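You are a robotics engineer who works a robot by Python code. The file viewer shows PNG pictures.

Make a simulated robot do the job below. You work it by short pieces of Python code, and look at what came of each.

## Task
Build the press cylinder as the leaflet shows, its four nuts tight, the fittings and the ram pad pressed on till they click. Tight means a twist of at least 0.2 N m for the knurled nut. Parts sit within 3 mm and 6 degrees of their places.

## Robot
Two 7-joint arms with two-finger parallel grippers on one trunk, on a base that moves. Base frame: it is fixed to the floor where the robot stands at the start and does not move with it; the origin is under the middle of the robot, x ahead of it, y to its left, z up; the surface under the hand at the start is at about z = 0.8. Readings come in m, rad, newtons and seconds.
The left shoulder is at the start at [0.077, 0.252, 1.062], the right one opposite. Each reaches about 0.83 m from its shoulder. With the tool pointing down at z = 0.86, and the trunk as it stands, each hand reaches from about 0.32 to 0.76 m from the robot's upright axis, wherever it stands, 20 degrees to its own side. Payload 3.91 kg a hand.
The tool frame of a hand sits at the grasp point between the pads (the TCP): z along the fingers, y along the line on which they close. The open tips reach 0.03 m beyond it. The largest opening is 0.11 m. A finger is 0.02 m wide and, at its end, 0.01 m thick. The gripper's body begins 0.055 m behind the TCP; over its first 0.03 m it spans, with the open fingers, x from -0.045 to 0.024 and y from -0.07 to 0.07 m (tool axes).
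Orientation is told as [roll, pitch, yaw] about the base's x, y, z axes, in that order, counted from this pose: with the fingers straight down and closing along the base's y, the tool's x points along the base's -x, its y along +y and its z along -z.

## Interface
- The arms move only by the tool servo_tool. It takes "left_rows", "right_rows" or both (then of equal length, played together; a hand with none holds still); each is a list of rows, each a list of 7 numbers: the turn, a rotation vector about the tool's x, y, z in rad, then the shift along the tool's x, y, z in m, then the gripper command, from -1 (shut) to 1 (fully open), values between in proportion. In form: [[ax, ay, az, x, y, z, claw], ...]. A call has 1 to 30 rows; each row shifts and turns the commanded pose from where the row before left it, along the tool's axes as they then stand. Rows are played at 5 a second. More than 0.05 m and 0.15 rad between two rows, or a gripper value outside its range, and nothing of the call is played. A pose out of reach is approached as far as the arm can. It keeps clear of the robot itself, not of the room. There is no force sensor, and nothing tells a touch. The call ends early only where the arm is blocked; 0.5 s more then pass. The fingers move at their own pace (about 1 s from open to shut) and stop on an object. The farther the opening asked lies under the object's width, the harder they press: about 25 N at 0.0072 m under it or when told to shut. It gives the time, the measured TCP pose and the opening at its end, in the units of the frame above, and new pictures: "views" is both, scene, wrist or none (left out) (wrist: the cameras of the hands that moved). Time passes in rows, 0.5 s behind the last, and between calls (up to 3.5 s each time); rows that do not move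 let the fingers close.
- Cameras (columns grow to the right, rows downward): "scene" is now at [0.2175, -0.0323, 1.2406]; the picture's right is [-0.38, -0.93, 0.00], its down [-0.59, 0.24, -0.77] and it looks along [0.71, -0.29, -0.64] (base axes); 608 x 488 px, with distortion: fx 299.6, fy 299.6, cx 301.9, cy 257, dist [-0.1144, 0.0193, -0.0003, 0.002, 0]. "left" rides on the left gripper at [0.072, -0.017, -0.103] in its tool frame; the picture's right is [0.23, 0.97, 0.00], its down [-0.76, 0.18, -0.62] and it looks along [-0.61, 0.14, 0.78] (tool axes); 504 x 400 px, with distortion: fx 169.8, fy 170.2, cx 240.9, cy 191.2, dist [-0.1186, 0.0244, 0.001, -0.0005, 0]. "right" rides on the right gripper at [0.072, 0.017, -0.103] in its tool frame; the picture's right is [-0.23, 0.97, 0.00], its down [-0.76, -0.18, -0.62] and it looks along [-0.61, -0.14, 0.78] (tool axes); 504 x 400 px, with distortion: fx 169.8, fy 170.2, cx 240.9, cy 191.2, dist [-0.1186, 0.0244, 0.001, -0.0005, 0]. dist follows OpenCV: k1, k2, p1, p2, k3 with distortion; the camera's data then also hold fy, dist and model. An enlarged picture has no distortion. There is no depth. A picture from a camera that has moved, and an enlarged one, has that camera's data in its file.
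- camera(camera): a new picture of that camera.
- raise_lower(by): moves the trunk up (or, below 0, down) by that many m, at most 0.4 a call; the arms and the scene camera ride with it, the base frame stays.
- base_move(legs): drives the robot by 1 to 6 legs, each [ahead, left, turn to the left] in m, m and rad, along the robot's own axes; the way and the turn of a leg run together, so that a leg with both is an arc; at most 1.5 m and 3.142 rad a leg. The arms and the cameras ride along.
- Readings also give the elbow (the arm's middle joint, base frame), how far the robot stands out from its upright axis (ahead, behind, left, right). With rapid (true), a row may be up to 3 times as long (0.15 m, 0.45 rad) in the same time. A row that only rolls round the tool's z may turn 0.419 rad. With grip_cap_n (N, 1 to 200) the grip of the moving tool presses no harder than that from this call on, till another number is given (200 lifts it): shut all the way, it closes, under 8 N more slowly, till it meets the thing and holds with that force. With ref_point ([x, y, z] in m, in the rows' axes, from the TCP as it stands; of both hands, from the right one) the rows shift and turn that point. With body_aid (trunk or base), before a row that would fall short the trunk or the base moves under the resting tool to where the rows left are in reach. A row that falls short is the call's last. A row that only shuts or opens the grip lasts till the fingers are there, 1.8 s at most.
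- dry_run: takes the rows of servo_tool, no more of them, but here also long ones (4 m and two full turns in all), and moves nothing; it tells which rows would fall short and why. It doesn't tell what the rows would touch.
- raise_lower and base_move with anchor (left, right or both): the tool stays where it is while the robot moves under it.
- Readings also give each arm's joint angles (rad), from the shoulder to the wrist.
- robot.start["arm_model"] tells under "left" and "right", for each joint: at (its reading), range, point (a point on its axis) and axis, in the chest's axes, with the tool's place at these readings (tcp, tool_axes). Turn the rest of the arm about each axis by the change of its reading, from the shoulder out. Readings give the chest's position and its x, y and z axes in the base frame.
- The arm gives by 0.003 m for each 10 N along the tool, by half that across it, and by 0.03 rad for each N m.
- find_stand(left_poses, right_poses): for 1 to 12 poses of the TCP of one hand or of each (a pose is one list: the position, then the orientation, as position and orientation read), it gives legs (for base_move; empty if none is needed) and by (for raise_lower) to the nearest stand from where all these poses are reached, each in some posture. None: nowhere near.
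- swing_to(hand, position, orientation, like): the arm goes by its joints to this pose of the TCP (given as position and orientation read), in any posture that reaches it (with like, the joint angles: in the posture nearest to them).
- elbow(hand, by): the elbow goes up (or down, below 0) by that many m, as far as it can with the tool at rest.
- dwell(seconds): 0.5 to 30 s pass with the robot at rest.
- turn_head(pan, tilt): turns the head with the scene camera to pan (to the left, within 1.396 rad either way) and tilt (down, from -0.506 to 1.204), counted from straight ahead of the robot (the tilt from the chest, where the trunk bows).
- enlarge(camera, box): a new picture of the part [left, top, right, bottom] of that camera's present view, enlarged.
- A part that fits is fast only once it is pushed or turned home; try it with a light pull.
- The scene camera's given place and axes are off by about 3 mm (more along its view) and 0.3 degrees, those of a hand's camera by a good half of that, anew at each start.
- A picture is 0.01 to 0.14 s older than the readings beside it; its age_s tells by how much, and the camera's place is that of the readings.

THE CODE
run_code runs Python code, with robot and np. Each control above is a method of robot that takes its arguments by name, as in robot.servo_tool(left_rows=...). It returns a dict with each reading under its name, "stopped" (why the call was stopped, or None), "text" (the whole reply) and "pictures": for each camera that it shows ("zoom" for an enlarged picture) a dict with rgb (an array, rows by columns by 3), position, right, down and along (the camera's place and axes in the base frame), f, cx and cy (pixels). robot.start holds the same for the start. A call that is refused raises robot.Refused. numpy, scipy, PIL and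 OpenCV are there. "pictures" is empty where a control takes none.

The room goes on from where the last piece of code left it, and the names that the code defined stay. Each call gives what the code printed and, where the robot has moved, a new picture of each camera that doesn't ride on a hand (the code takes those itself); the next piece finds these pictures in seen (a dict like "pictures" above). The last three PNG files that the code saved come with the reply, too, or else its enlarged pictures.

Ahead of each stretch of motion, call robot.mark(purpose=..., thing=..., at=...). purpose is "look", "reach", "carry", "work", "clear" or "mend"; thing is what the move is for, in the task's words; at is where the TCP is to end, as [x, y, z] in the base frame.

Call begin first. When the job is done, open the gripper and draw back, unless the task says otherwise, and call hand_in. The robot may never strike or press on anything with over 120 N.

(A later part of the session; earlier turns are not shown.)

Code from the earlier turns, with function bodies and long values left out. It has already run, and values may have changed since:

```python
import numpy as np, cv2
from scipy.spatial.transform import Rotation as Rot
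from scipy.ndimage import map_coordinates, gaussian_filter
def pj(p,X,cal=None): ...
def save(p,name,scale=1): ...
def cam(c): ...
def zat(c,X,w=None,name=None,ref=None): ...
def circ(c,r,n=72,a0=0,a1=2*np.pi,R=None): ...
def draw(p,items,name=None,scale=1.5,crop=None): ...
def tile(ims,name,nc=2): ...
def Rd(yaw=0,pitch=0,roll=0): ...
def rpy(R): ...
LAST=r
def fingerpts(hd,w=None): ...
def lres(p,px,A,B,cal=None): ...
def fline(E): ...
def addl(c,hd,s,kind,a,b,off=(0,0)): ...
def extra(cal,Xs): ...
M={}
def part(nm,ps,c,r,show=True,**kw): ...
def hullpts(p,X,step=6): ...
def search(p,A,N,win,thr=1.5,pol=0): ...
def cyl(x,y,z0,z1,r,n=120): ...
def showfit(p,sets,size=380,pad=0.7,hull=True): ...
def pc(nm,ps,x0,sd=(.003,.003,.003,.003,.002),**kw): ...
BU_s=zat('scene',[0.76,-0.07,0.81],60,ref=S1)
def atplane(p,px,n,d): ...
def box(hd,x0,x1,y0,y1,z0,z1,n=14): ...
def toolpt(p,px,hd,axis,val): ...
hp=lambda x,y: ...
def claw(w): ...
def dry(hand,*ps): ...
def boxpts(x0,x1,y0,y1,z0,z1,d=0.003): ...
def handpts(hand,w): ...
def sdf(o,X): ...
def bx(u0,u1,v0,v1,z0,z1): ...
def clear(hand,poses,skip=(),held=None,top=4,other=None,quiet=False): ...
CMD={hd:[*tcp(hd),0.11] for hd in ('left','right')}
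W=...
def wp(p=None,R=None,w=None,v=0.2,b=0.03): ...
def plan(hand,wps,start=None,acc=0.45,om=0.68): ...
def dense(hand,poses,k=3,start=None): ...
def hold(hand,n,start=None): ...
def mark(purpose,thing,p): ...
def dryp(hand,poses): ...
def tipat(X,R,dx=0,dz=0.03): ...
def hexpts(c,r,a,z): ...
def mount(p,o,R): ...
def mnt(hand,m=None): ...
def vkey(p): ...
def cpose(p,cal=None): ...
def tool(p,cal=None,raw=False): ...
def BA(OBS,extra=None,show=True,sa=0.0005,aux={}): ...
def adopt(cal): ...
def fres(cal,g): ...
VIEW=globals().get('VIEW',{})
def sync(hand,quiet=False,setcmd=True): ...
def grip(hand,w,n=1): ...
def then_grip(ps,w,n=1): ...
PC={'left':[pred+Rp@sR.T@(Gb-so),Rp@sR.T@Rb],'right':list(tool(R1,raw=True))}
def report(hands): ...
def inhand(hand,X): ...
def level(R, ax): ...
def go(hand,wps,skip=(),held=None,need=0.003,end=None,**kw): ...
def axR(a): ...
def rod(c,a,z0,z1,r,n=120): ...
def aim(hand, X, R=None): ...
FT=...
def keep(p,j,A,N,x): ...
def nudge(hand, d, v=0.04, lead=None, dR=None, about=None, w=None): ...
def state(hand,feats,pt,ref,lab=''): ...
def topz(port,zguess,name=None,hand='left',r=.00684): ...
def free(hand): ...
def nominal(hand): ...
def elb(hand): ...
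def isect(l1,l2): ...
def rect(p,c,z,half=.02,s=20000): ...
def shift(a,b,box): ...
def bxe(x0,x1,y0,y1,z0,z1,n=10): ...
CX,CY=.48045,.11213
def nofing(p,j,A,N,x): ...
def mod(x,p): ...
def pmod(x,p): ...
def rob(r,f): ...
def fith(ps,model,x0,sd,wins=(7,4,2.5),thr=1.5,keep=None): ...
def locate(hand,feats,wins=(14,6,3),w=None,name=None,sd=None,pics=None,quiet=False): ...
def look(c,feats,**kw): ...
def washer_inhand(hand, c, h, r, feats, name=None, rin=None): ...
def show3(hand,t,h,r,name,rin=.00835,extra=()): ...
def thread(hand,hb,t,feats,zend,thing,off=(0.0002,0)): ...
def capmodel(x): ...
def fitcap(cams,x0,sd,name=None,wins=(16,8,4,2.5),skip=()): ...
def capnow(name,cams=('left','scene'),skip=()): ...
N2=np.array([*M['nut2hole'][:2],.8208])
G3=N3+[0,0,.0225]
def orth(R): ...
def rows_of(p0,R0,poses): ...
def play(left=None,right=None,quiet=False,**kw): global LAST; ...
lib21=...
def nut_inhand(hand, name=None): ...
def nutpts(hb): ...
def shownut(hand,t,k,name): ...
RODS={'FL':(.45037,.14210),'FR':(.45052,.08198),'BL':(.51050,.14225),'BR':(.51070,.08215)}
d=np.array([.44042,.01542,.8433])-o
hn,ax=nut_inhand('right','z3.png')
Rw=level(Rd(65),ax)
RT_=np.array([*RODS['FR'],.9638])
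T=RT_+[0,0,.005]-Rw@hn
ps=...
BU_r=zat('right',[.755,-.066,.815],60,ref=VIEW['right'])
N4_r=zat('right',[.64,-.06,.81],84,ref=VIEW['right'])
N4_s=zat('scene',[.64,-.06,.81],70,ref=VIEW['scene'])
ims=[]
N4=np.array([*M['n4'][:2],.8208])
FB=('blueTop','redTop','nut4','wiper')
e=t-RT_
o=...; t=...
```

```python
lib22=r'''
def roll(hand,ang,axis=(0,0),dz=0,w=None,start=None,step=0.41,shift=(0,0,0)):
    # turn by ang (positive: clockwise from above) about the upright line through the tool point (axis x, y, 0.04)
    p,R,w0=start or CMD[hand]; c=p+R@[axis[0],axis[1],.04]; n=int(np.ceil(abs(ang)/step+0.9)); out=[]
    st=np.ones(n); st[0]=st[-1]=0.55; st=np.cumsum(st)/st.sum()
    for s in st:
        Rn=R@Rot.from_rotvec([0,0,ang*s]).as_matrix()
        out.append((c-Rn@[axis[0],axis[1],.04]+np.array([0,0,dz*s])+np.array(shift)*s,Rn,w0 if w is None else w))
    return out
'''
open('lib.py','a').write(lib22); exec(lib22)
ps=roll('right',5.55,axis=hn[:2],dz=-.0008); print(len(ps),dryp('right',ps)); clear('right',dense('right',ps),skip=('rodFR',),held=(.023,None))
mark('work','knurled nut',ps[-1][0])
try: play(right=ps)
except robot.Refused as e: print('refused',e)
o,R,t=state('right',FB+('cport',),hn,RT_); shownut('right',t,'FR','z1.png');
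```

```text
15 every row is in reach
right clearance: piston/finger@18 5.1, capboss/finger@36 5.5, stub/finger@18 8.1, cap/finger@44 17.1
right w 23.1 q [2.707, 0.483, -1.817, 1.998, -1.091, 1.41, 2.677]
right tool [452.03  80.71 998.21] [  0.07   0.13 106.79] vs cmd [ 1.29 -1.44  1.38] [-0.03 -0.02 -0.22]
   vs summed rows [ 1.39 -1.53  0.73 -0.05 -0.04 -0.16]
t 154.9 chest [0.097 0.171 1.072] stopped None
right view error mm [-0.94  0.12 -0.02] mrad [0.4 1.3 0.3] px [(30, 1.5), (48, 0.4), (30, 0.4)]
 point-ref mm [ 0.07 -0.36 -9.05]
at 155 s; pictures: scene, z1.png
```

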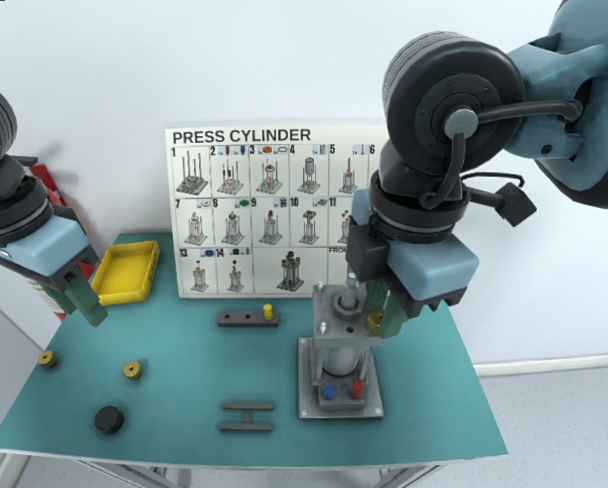

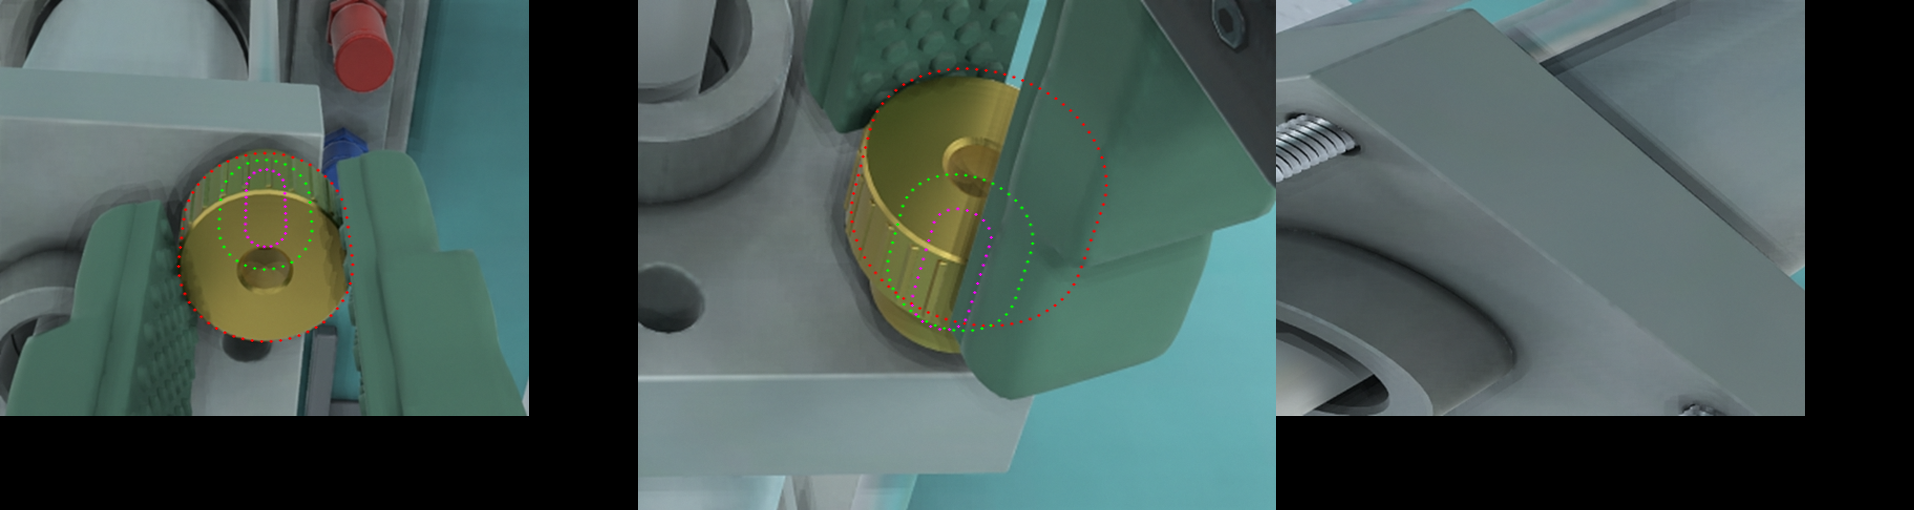

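```python
lib23=r'''
def nutz(k,zg,hand=None,name=None,quiet=False):
    # height of the nut's top, the nut being on rod k: from the rim of its hole, and the near rim of its top
    out=[];ims=[]
    for c in ['scene']+([hand] if hand else []):
        z=zat(c,[*RODS[k],zg-.003],60 if c=='scene' else 84,ref=VIEW[c])
        x,D,m=fith([z],lambda x,p:[cyl(x[0],x[1],x[2]-.0116,x[2]-.0003,.01196)],[*RODS[k],zg],[.0001,.0001,.002],wins=(14,7,3,2),keep=lambda p,j,A,N,x:np.abs(N[:,1])>0.5)
        out.append((c,round((x[2]-.9495-.0208)*1e3,2),round(m,2))); ims.append(draw(z,[hullpts(z,cyl(x[0],x[1],x[2]-.0116,x[2]-.0003,.01196),9)[0]],scale=1.2))
    if not quiet: print('nut above its seat, mm:',out)
    if name: tile(ims,name,2)
    return out
def knurl(hand,hb):
    # the knurl's near side unrolled, in the tool's frame: rows by angle
    o,R=tool(VIEW[hand]); z=zat(hand,o+R@(hb+[.012,0,-.015]),60,ref=VIEW[hand]); a=np.radians(np.arange(-60,60,.25)); hh=np.linspace(.0105,.0205,40)
    Q=np.stack([hb[0]+.012*np.cos(a)[None]+0*hh[:,None],hb[1]+.012*np.sin(a)[None]+0*hh[:,None],hb[2]-hh[:,None]+0*a[None]],-1).reshape(-1,3)
    q=pj(z,o+Q@R.T).reshape(len(hh),len(a),2).astype(np.float32); return cv2.resize(cv2.remap(z['rgb'],q[...,0],q[...,1],cv2.INTER_CUBIC),None,fx=2,fy=2.5)
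'''
open('lib.py','a').write(lib23); exec(lib23)
SF=('blueTop','redTop','yel','rackB','nut2','cport')
look('scene',SF,w=70); nutz('FR',t[2]+.0208,'right','z2.png'); K1=knurl('right',hn)
# open, and on the way back bring the tool's own axis onto the rod
p,R_,_=CMD['right']; sh_=R_@[hn[0],hn[1],0]+[0,0,.0008]
ps=grip('right',0.031); ps+=roll('right',-5.55,start=ps[-1],shift=sh_)
clear('right',ps,skip=('rodFR',))
mark('work','knurled nut',ps[-1][0]); play(right=ps)
locate('right',[FT[k] for k in FB+('cport',)]); o,R=tool(VIEW['right']); print('tool - rod',(o+R@[0,0,.026]-[*RODS['FR'],0])*1e3,rpy(R))
look('scene',SF,w=70); nutz('FR',t[2]+.0208,'right','z1.png');
```

```text
scene view error mm [ 0.19 -0.17  0.22] mrad [0.3 0.4 0. ] px [(47, 0.8), (48, 0.7), (46, 0.5), (48, 0.7), (48, 0.4), (48, 0.6)]
nut above its seat, mm: [('scene', np.float64(4.3), 0.25), ('right', np.float64(4.52), 0.38)]
right clearance: piston/finger@9 2.0, stub/finger@9 5.0, capboss/finger@0 5.3, cap/finger@0 17.1
right w 31.2 q [2.325, 0.49, -1.363, 2.0, -1.295, 1.765, -2.742]
right tool [450.61  83.05 998.75] [-0.02 -0.27 65.49] vs cmd [0.13 0.06 1.12] [ 0.36 -0.19  0.49]
   vs summed rows [ 0.23 -0.03  0.47  0.34 -0.2   0.55]
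t 158.8 chest [0.099 0.172 1.068] stopped None
right view error mm [-0.68 -0.65  0.02] mrad [-0.7  0.6 -0.8] px [(47, 0.3), (46, 0.4), (48, 0.4), (48, 0.2), (46, 0.4)]
tool - rod [ -0.5597   0.4026 972.7084] [-0.01 -0.22 65.44]
scene view error mm [ 0.17 -0.1   0.12] mrad [0.1 0.4 0.1] px [(47, 0.8), (48, 0.7), (46, 0.3), (48, 0.8), (48, 0.4), (48, 0.5)]
nut above its seat, mm: [('scene', np.float64(4.61), 0.36), ('right', np.float64(4.37), 0.36)]
at 159 s; pictures: scene, z2.png, z1.png
```

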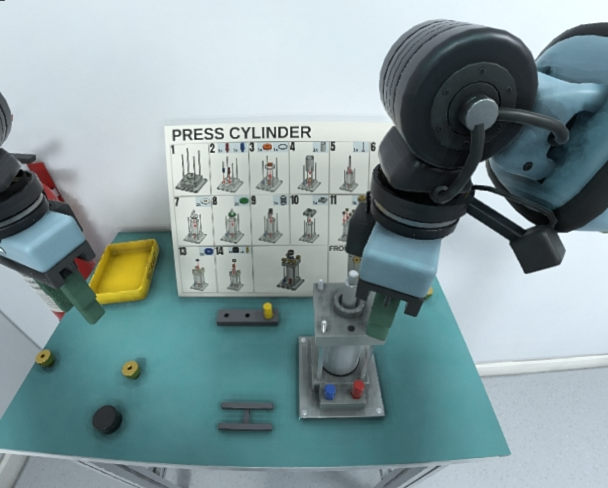

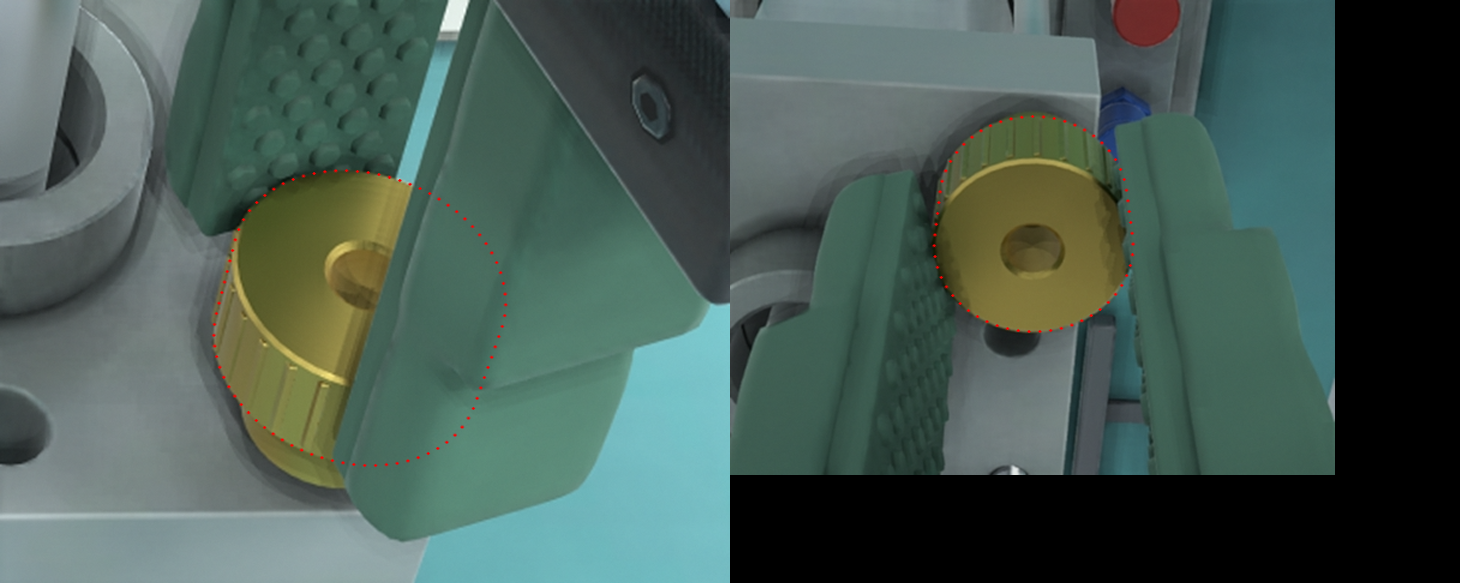

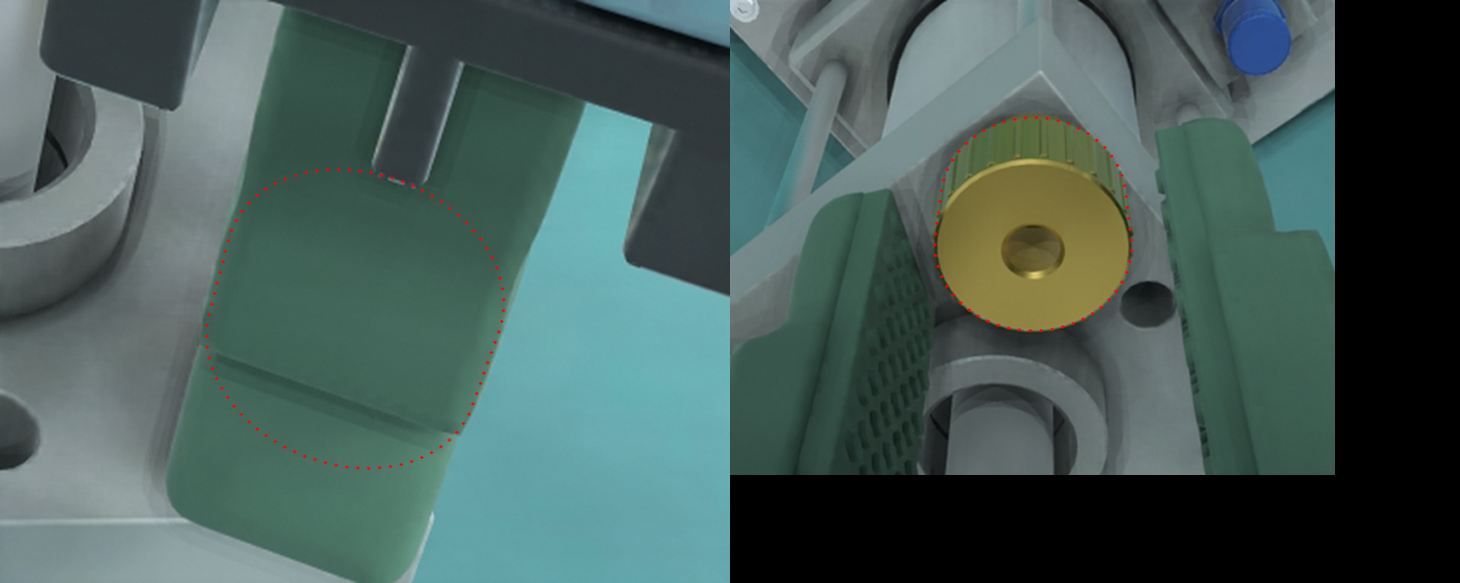

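```python
lib24=r'''
def nutsee(hand,k,zg):
    # the nut on rod k as the hand's own camera sees it: height above its seat, its place in the tool frame, the knurl's phase
    o,R=tool(VIEW[hand]); z=zat(hand,[*RODS[k],zg-.004],70,ref=VIEW[hand])
    x,D,m=fith([z],lambda x,p:[cyl(x[0],x[1],x[2]-.0116,x[2]-.0003,.01196)],[*RODS[k],zg],[.00015,.00015,.002],wins=(16,8,4,2),keep=lambda p,j,A,N,x:np.abs(N[:,1])>0.4)
    top=(x-o)@R; a=np.arange(-42,42,.25)+(13 if hand=='right' else -13); ar=np.radians(a); hh=np.linspace(.002,.0095,24)
    Q=np.stack([top[0]+.012*np.cos(ar)[None]+0*hh[:,None],top[1]+.012*np.sin(ar)[None]+0*hh[:,None],top[2]+hh[:,None]+0*ar[None]],-1).reshape(-1,3)
    q=pj(z,o+Q@R.T).reshape(len(hh),len(a),2).astype(np.float32); im=cv2.remap(z['rgb'],q[...,0],q[...,1],cv2.INTER_CUBIC)
    g=im.astype(float).mean((0,2)); g=g-gaussian_filter(g,24); F=(g*np.hanning(len(g))*np.exp(-1j*2*np.pi*a/15)).sum()
    return dict(h=(x[2]-.9703)*1e3,top=top,ztop=x[2],ph=-np.angle(F)/2/np.pi*15,amp=abs(F)/len(g),im=cv2.resize(im,None,fx=2.5,fy=4),px=m,pic=z,x=x,yaw=rpy(R)[2],tool=o,R=R)
def nutlook(hand,k,zg,feats):
    locate(hand,[FT[f] for f in feats],quiet=True); s=nutsee(hand,k,zg); o,R=s['tool'],s['R']
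    s['off']=(o+R@[0,0,.026]-[*RODS[k],0])[:2]; s['lag']=np.degrees(Rot.from_matrix(R@CMD[hand][1].T).as_rotvec())[2]
    print(f"{k}: nut {s['h']:.2f} mm over its seat, knurl phase {s['ph']:.1f} ({s['amp']:.1f}), tool off rod {np.round(s['off']*1e3,2)}, tips {(s['ztop']-o[2]+.03)*1e3:.1f} under its top at z {(o[2]-.03)*1e3:.1f}, yaw {s['yaw']:.1f} lag {s['lag']:.2f}, w {LAST[hand+'_grip_width']*1e3:.1f}, j7 {LAST[hand+'_joint angles'][6]}, px {s['px']:.2f}")
    return s
def qplay(hand,ps,**kw):
    play(**{hand:ps},quiet=True,**kw); VIEW[hand]=cam(hand)
def stroke(hand,k,s,ang,feats,pitch=.001,depth=.0072):
    # from the open fingers: centre, shut, turn clockwise
    o=s['tool']; adv=min(max(s['h'],0)*1e-3,pitch*ang/2/np.pi); zt=max(s['ztop']-depth,.9632+adv)+.03
    p,R,w=CMD[hand]; p1=p+np.array([-s['off'][0],-s['off'][1],zt-o[2]])*[.8,.8,1]
    ps=[(p1,R,w),(p1,R,0.0)] if np.linalg.norm(p1-p)>.0005 else [(p,R,0.0)]
    ps+=roll(hand,ang,dz=-adv,start=ps[-1])
    mark('work','knurled nut',o+[0,0,zt-o[2]-adv]); qplay(hand,ps)
    return nutlook(hand,k,s['ztop']-adv,feats)
def back(hand,k,s,ang,feats):
    ps=grip(hand,0.0305); ps+=roll(hand,-ang,start=ps[-1])
    mark('work','knurled nut',s['tool']); qplay(hand,ps)
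    return nutlook(hand,k,s['ztop'],feats)
'''
open('lib.py','a').write(lib24); exec(lib24)
FR_=('blueTop','redTop','nut4','wiper','cport')
s0=nutlook('right','FR',.9747,FR_)
s1=stroke('right','FR',s0,5.55,FR_)
look('scene',SF,w=70); nutz('FR',s1['ztop'],None,'z2.png')
tile([s0['im'],s1['im']],'z1.png',1)
```

```text
FR: nut 4.49 mm over its seat, knurl phase -5.0 (0.3), tool off rod [-0.53  0.44], tips 6.1 under its top at z 968.7, yaw 65.4 lag 0.44, w 31.2, j7 -2.742, px 0.23
FR: nut 3.58 mm over its seat, knurl phase -6.0 (0.5), tool off rod [-0.01 -0.22], tips 8.2 under its top at z 965.7, yaw 107.0 lag -0.05, w 22.7, j7 2.686, px 0.47
scene view error mm [ 0.18 -0.1   0.14] mrad [0.1 0.3 0.1] px [(47, 0.8), (48, 0.7), (46, 0.4), (48, 0.9), (48, 0.4), (48, 0.7)]
nut above its seat, mm: [('scene', np.float64(3.49), 0.45)]
at 163 s; pictures: scene, z2.png, z1.png
```

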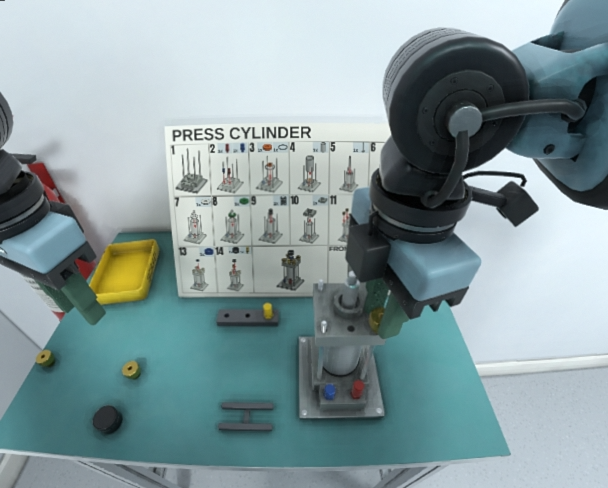

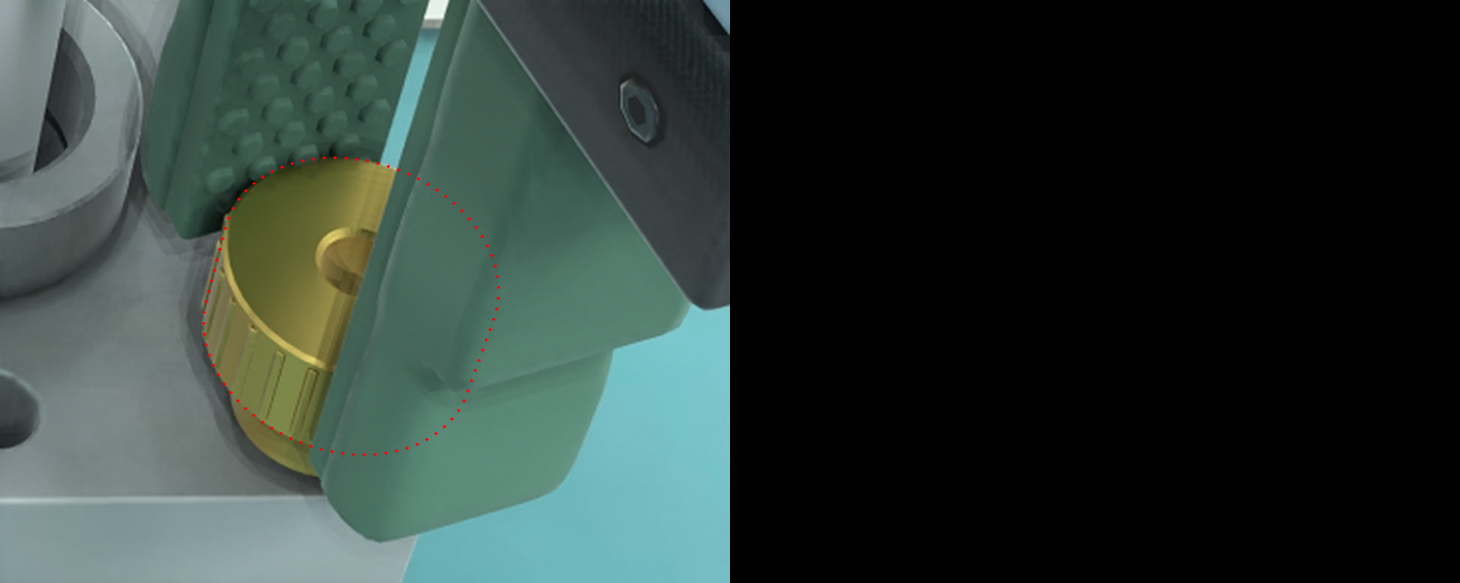

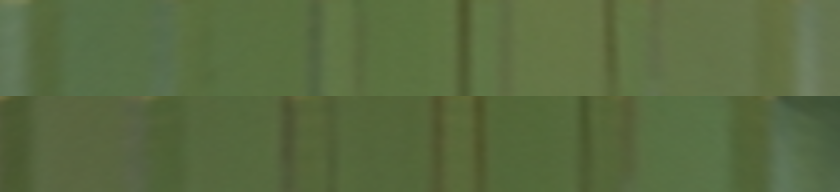

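```python
s=s1; ims=[]
for i in range(3):
    sa=back('right','FR',s,5.55,FR_)
    assert abs(sa['h']-s['h'])<0.6 and np.hypot(*sa['off'])<.003
    s=stroke('right','FR',sa,5.55,FR_); ims+=[sa['im'],s['im']]
    if not 0.45<sa['h']-s['h']<1.35: print('unexpected advance'); break
look('scene',SF,w=70); nutz('FR',s['ztop'],None,'z2.png'); tile(ims,'z1.png',1)
```

```text
FR: nut 3.52 mm over its seat, knurl phase -4.7 (0.6), tool off rod [-0.36  0.82], tips 9.2 under its top at z 964.7, yaw 65.3 lag 0.26, w 30.5, j7 -2.733, px 0.45
FR: nut 2.58 mm over its seat, knurl phase -3.0 (0.3), tool off rod [ 0.08 -0.34], tips 7.7 under its top at z 965.2, yaw 107.0 lag 0.03, w 23.1, j7 2.677, px 0.39
FR: nut 2.67 mm over its seat, knurl phase 0.8 (0.6), tool off rod [-0.6  -0.13], tips 6.8 under its top at z 966.1, yaw 65.4 lag 0.41, w 30.9, j7 -2.74, px 0.23
FR: nut 1.81 mm over its seat, knurl phase -3.2 (0.3), tool off rod [ 0.15 -0.83], tips 6.6 under its top at z 965.5, yaw 106.9 lag -0.12, w 23.0, j7 2.677, px 0.59
FR: nut 1.70 mm over its seat, knurl phase 3.2 (0.6), tool off rod [ 0.33 -0.67], tips 7.4 under its top at z 964.6, yaw 65.3 lag 0.34, w 30.9, j7 -2.745, px 0.25
FR: nut 1.05 mm over its seat, knurl phase -2.2 (0.1), tool off rod [ 0.11 -0.15], tips 7.5 under its top at z 963.8, yaw 107.0 lag -0.06, w 23.1, j7 2.67, px 0.43
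scene view error mm [0.4  0.05 0.27] mrad [-0.3  0.7  0.3] px [(47, 0.8), (48, 0.5), (46, 0.5), (48, 0.9), (48, 0.5), (48, 2.3)]
nut above its seat, mm: [('scene', np.float64(1.06), 0.5)]
at 187 s; pictures: scene, z2.png, z1.png
```

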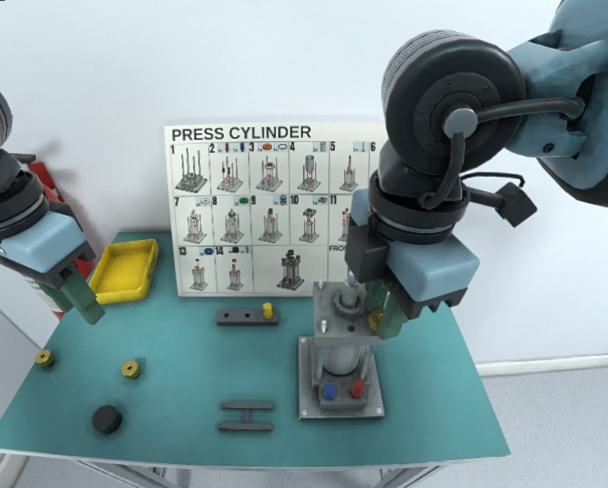

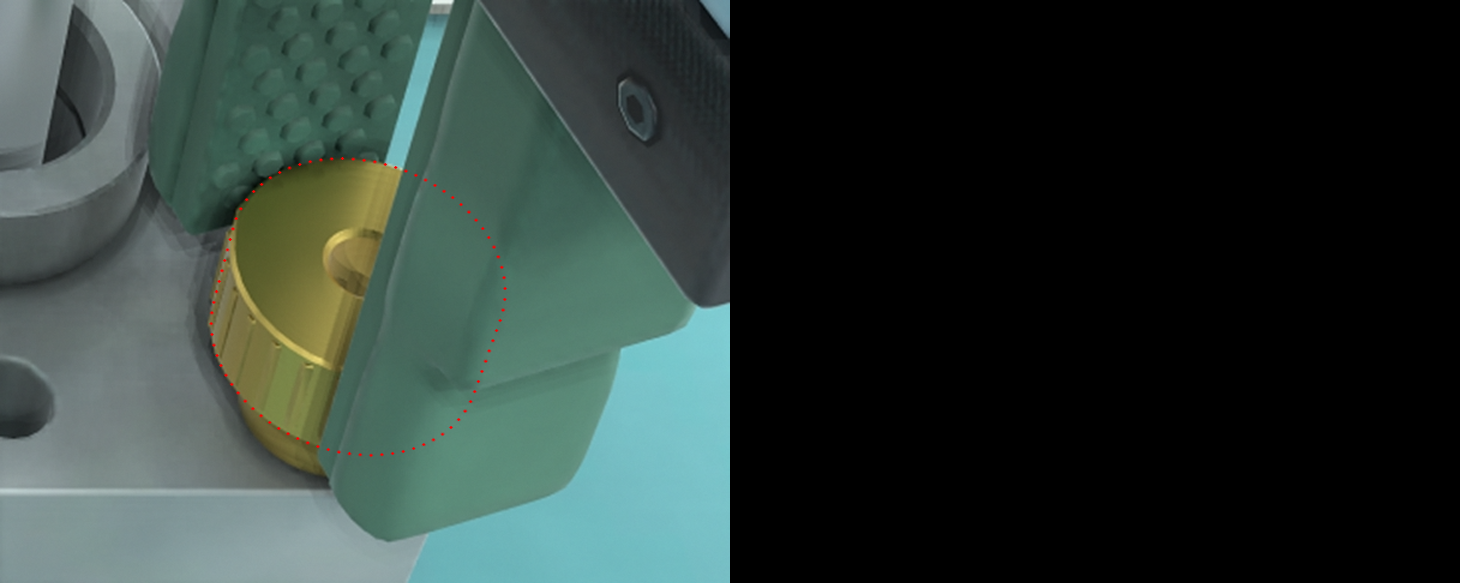

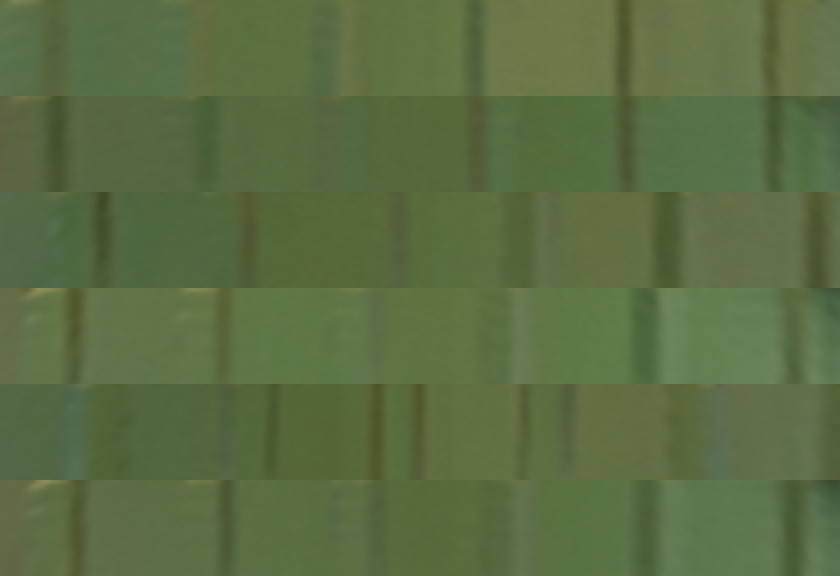

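```python
lib25=r'''
def more(hand,k,s,ang,feats,dz=0):
    ps=roll(hand,ang,dz=dz,step=0.3); mark('work','knurled nut',s['tool']); qplay(hand,ps)
    return nutlook(hand,k,s['ztop']+dz,feats)
'''
open('lib.py','a').write(lib25); exec(lib25)
sa=back('right','FR',s,5.55,FR_); s=stroke('right','FR',sa,3.3,FR_); ims=[s['im']]; used=3.3
while used<5.5 and s['lag']<0.55:
    s=more('right','FR',s,0.75,FR_,dz=-.0001); used+=0.75; ims.append(s['im'])
print('used',used); tile(ims,'z1.png',1)
look('scene',SF,w=70); nutz('FR',s['ztop'],None,'z2.png');
```

```text
FR: nut 1.46 mm over its seat, knurl phase 3.4 (0.6), tool off rod [0.72 0.41], tips 7.5 under its top at z 964.2, yaw 65.3 lag 0.32, w 31.0, j7 -2.745, px 0.36
FR: nut -0.04 mm over its seat, knurl phase -5.9 (0.4), tool off rod [0.63 0.1 ], tips 8.5 under its top at z 961.7, yaw -124.1 lag -0.07, w 22.6, j7 0.468, px 0.54
FR: nut -0.41 mm over its seat, knurl phase -6.1 (0.4), tool off rod [0.63 0.15], tips 7.7 under its top at z 962.2, yaw -166.8 lag 0.25, w 23.2, j7 1.201, px 0.55
FR: nut 0.03 mm over its seat, knurl phase -2.3 (0.1), tool off rod [1.04 0.44], tips 7.3 under its top at z 963.0, yaw 150.1 lag 0.16, w 23.0, j7 1.96, px 1.18
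FR: nut 0.73 mm over its seat, knurl phase 6.4 (0.5), tool off rod [0.17 0.11], tips 8.5 under its top at z 962.6, yaw 107.1 lag 0.05, w 22.8, j7 2.67, px 0.55
used 5.55
scene view error mm [0.3  0.01 0.26] mrad [-0.2  0.7  0.3] px [(47, 0.9), (48, 0.4), (46, 0.5), (48, 0.9), (48, 0.5), (44, 3.0)]
nut above its seat, mm: [('scene', np.float64(0.98), 0.42)]
at 197 s; pictures: scene, z1.png, z2.png
```

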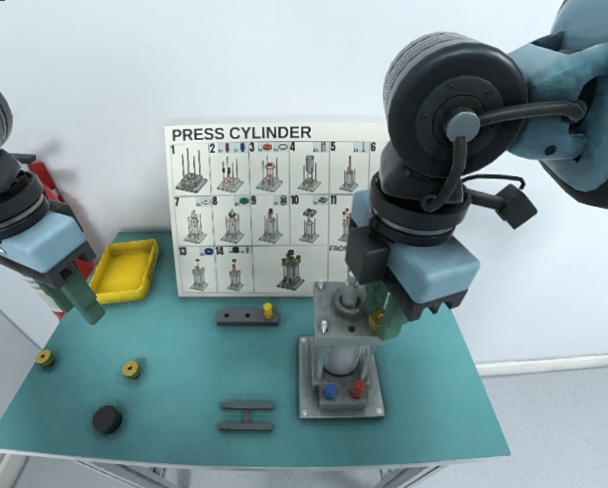

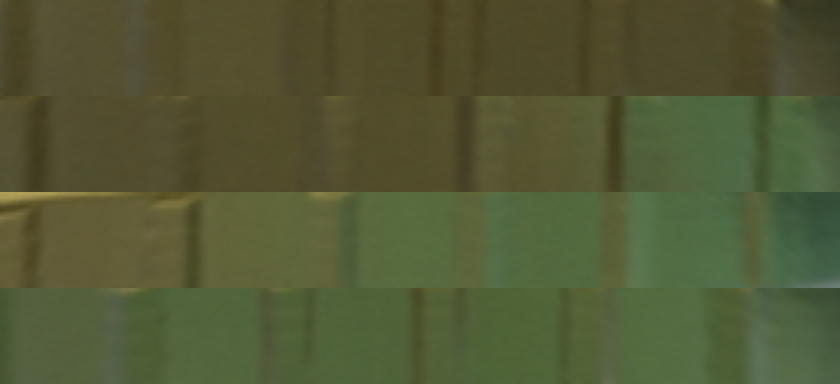

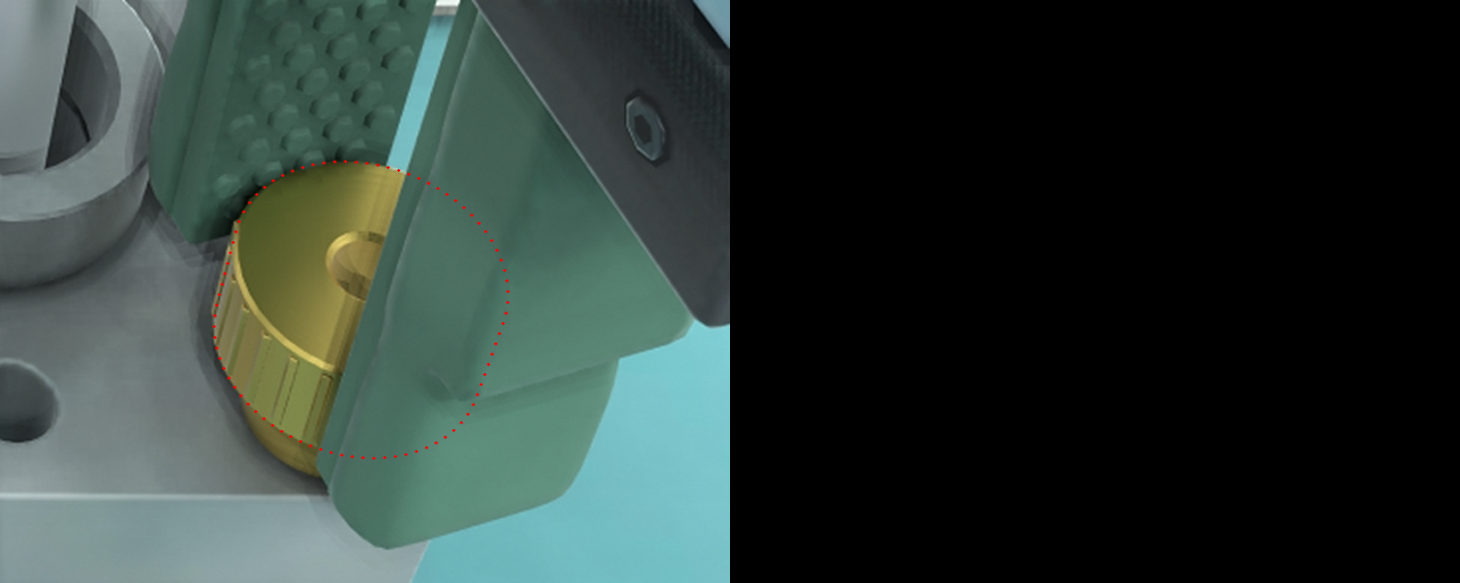

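```python
look('scene',('blueTop','redTop','yel','rackB','nut2'),w=70); look('left',('blueTop','redTop','yel','rackB','nut2')); locate('right',[FT[k] for k in ('blueTop','redTop','nut4','wiper')])
zs=zat('scene',[CX-.025,CY-.015,.955],56,ref=VIEW['scene']); zc_=zat('scene',[CX,CY,.95],100,ref=VIEW['scene']); zr=zat('right',[CX-.025,CY-.015,.955],110,ref=VIEW['right']); zl=zat('left',[CX,CY+.02,.95],110,ref=VIEW['left'])
def capedges(x):
    R=Rot.from_rotvec(x[3:6]).as_matrix(); a=.039
    C=[x[:3]+R@q for q in ([-a,a,0],[-a,-a,0],[a,-a,0],[a,a,0])]
    return [np.linspace(C[i],C[(i+1)%4],30) for i in range(4)]
x0=np.array([CX,CY,.9495,0,0,.0026])
ov=[np.concatenate(capedges(x0)),circ([CX-.029,CY,.9495],.0043,24),circ([CX,CY,.9612],.01697,48),circ([*RODS['FR'],.9495],.008,36)]
tile([draw(z,ov,scale=1.5) for z in (zs,zc_)],'z1.png',2); tile([draw(z,ov,scale=1.8) for z in (zr,zl)],'z2.png',2)
# the neck's radius, from a nut on the table
zn=zat('scene',[*N2[:2],.808],40,ref=VIEW['scene']); draw(zn,[circ([*N2[:2],.8002],.008,36),circ([*N2[:2],.8207],.012,48)],'z3.png',1.3);
```

```text
scene view error mm [ 0.21 -0.07  0.03] mrad [ 0.2  0.5 -0. ] px [(46, 0.8), (48, 0.7), (47, 0.5), (48, 0.8), (48, 0.4)]
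left view error mm [-0.52 -0.58 -0.4 ] mrad [-0.2  0.6 -0.7] px [(46, 0.3), (43, 0.4), (47, 0.3), (48, 0.4), (46, 0.6)]
right view error mm [-0.63  0.48  0.24] mrad [0.7 0.8 0.2] px [(30, 1.7), (48, 0.2)]
at 197 s; pictures: z1.png, z2.png, z3.png
```

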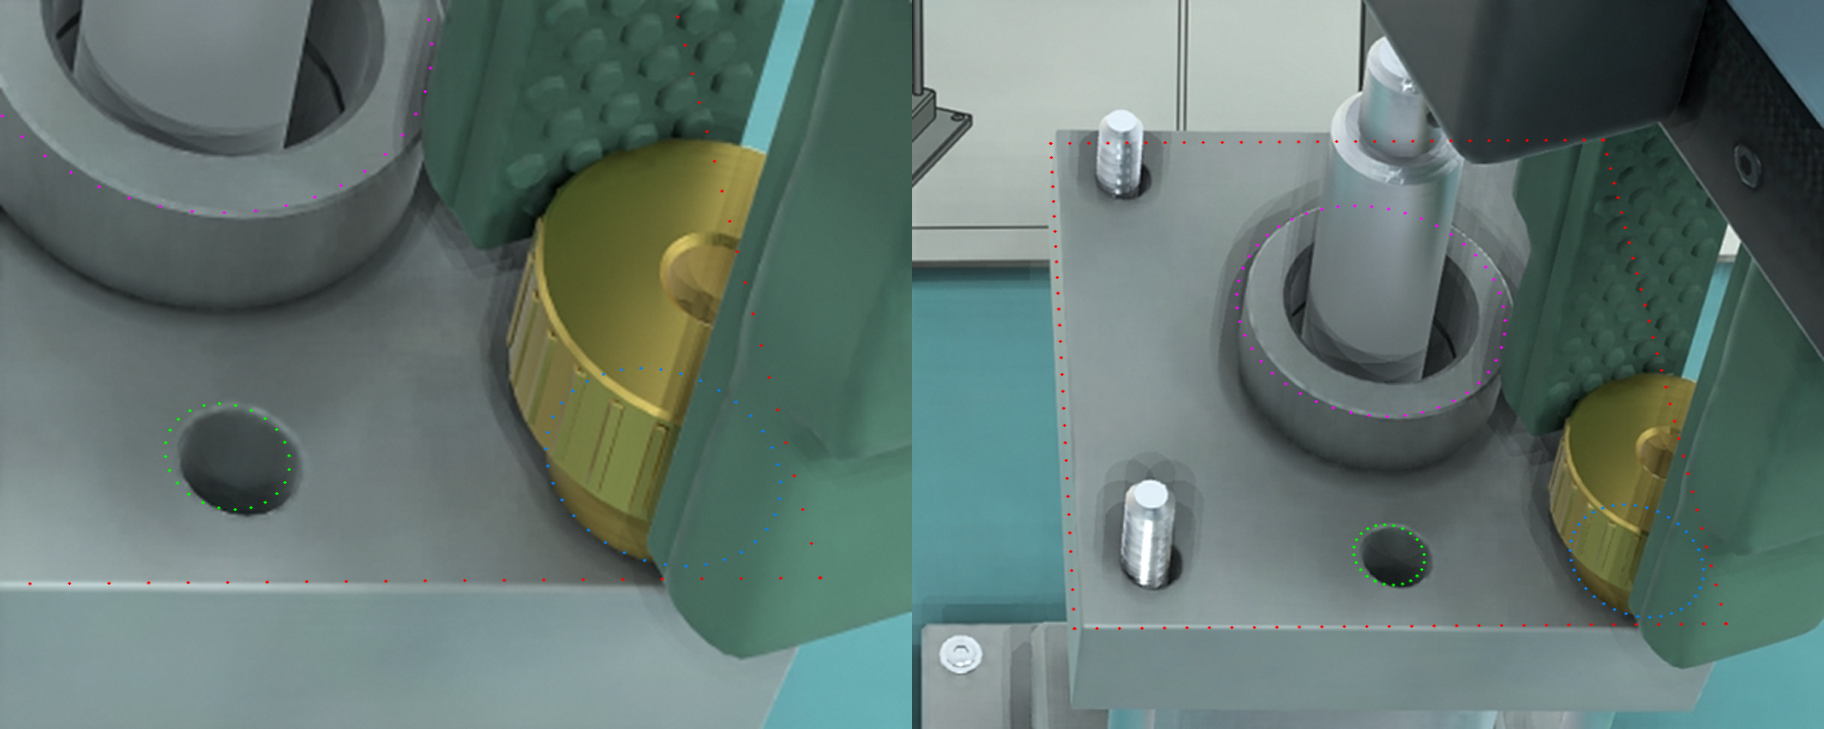

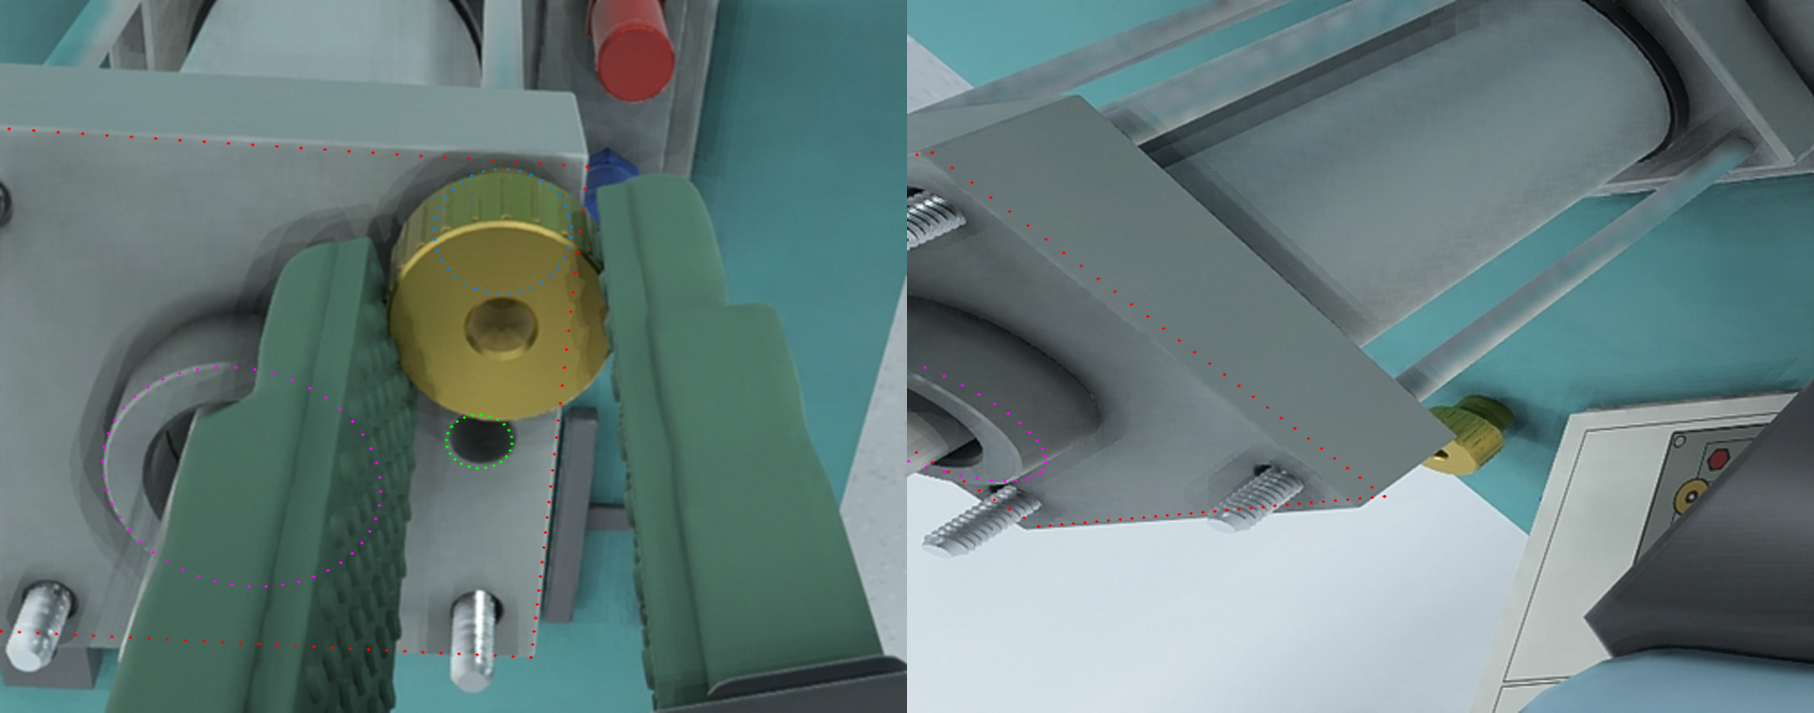

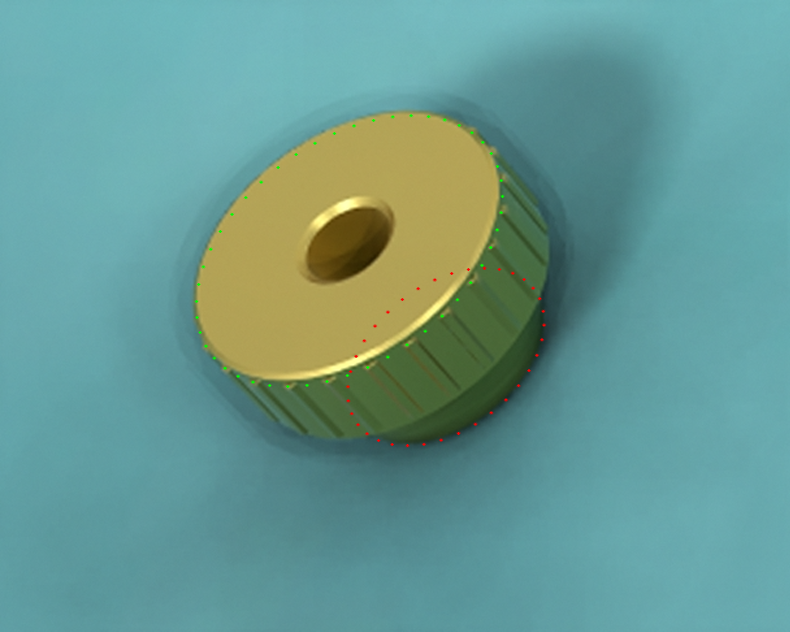

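```python
import inspect
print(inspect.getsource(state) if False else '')
print({k:(v[0],np.round(v[1],4) if v[0]=='b' else np.round(v[1:],4)) for k,v in W.items()})
print({k:(np.round(v[0],4),v[1],v[2]) for k,v in FT.items()})
print({h:(np.round(CMD[h][0],4),rpy(CMD[h][1]),CMD[h][2]) for h in CMD})
print({h:(np.round(PC[h][0],4),rpy(PC[h][1])) for h in PC})
sc=look('scene',SF,w=70); L=cam('left'); Rr=cam('right')
save(sc,'a.png',2)
z=zat('scene',[CX,CY,.96],150,ref=sc); save(z,'b.png',2)
tile([L,Rr],'c.png',2)
print(LAST['text'])
```

```text
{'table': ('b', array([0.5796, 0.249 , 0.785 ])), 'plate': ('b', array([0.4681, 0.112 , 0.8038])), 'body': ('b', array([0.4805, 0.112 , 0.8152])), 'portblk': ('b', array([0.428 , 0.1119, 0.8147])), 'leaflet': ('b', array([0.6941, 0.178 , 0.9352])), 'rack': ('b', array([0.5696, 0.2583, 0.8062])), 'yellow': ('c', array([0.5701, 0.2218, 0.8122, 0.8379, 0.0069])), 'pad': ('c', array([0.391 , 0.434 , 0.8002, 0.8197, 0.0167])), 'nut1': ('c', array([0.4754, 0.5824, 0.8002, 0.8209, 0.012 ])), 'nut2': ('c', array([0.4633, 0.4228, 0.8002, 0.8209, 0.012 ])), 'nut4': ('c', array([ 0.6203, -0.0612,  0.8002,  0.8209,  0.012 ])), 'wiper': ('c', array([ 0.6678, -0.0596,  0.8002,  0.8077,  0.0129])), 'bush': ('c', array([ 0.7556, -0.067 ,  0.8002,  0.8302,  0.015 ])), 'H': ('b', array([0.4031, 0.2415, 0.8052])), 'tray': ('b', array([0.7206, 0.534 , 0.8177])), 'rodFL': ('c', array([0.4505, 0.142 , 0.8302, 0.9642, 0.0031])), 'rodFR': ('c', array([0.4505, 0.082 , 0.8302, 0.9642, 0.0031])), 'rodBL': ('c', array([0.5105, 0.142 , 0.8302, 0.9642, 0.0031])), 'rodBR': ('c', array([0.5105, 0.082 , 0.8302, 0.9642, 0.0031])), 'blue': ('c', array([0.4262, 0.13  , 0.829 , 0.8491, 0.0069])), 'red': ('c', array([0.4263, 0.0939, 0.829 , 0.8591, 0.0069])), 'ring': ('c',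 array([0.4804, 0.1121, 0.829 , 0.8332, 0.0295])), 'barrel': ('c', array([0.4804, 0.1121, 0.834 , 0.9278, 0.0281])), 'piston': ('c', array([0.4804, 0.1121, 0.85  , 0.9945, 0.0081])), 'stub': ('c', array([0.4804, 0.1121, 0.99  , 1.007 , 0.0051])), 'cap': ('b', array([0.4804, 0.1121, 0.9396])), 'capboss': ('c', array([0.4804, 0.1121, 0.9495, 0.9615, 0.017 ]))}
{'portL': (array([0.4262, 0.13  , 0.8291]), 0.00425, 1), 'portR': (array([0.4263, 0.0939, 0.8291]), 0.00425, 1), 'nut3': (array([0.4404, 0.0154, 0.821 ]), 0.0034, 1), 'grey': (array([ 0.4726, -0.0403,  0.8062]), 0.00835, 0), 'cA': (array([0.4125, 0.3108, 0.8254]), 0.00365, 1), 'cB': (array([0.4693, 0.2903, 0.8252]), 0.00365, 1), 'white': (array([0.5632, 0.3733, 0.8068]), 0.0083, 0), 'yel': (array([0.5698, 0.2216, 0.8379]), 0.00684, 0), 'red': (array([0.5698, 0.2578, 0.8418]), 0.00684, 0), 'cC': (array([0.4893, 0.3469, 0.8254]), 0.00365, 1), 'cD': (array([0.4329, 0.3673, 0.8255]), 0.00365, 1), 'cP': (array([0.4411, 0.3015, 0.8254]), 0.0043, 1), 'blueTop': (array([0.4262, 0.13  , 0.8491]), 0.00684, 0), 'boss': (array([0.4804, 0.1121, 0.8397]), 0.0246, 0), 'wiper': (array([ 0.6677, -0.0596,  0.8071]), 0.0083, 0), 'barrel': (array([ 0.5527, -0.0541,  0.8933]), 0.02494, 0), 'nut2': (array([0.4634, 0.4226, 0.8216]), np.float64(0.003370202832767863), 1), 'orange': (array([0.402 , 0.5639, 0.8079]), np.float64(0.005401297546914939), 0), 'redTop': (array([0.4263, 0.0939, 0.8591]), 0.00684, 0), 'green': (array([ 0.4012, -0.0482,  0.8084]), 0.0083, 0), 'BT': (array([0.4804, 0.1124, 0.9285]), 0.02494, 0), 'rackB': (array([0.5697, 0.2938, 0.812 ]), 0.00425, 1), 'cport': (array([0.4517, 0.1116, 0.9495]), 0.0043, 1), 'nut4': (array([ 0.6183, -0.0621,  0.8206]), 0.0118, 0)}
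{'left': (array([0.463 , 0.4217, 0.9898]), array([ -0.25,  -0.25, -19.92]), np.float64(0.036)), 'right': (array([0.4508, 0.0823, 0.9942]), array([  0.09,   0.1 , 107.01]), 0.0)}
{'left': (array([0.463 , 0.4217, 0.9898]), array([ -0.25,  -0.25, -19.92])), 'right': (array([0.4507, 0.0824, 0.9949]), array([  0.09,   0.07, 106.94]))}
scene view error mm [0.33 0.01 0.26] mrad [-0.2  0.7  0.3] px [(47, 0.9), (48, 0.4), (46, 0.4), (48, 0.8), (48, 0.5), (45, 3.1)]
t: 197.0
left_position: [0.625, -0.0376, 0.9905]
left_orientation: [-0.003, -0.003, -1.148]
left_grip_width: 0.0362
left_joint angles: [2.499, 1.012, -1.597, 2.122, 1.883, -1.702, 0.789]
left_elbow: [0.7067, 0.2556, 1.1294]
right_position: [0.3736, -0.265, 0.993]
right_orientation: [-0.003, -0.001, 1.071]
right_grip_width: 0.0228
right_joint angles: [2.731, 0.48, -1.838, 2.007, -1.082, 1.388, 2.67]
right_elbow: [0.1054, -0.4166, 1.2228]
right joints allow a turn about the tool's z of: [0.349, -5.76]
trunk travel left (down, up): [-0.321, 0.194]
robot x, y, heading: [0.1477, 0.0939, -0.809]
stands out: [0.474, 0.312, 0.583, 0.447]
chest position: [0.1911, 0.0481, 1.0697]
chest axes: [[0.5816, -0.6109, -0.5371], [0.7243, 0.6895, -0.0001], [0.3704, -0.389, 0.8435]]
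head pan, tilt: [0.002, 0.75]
at 197 s; pictures: a.png, b.png, c.png
```

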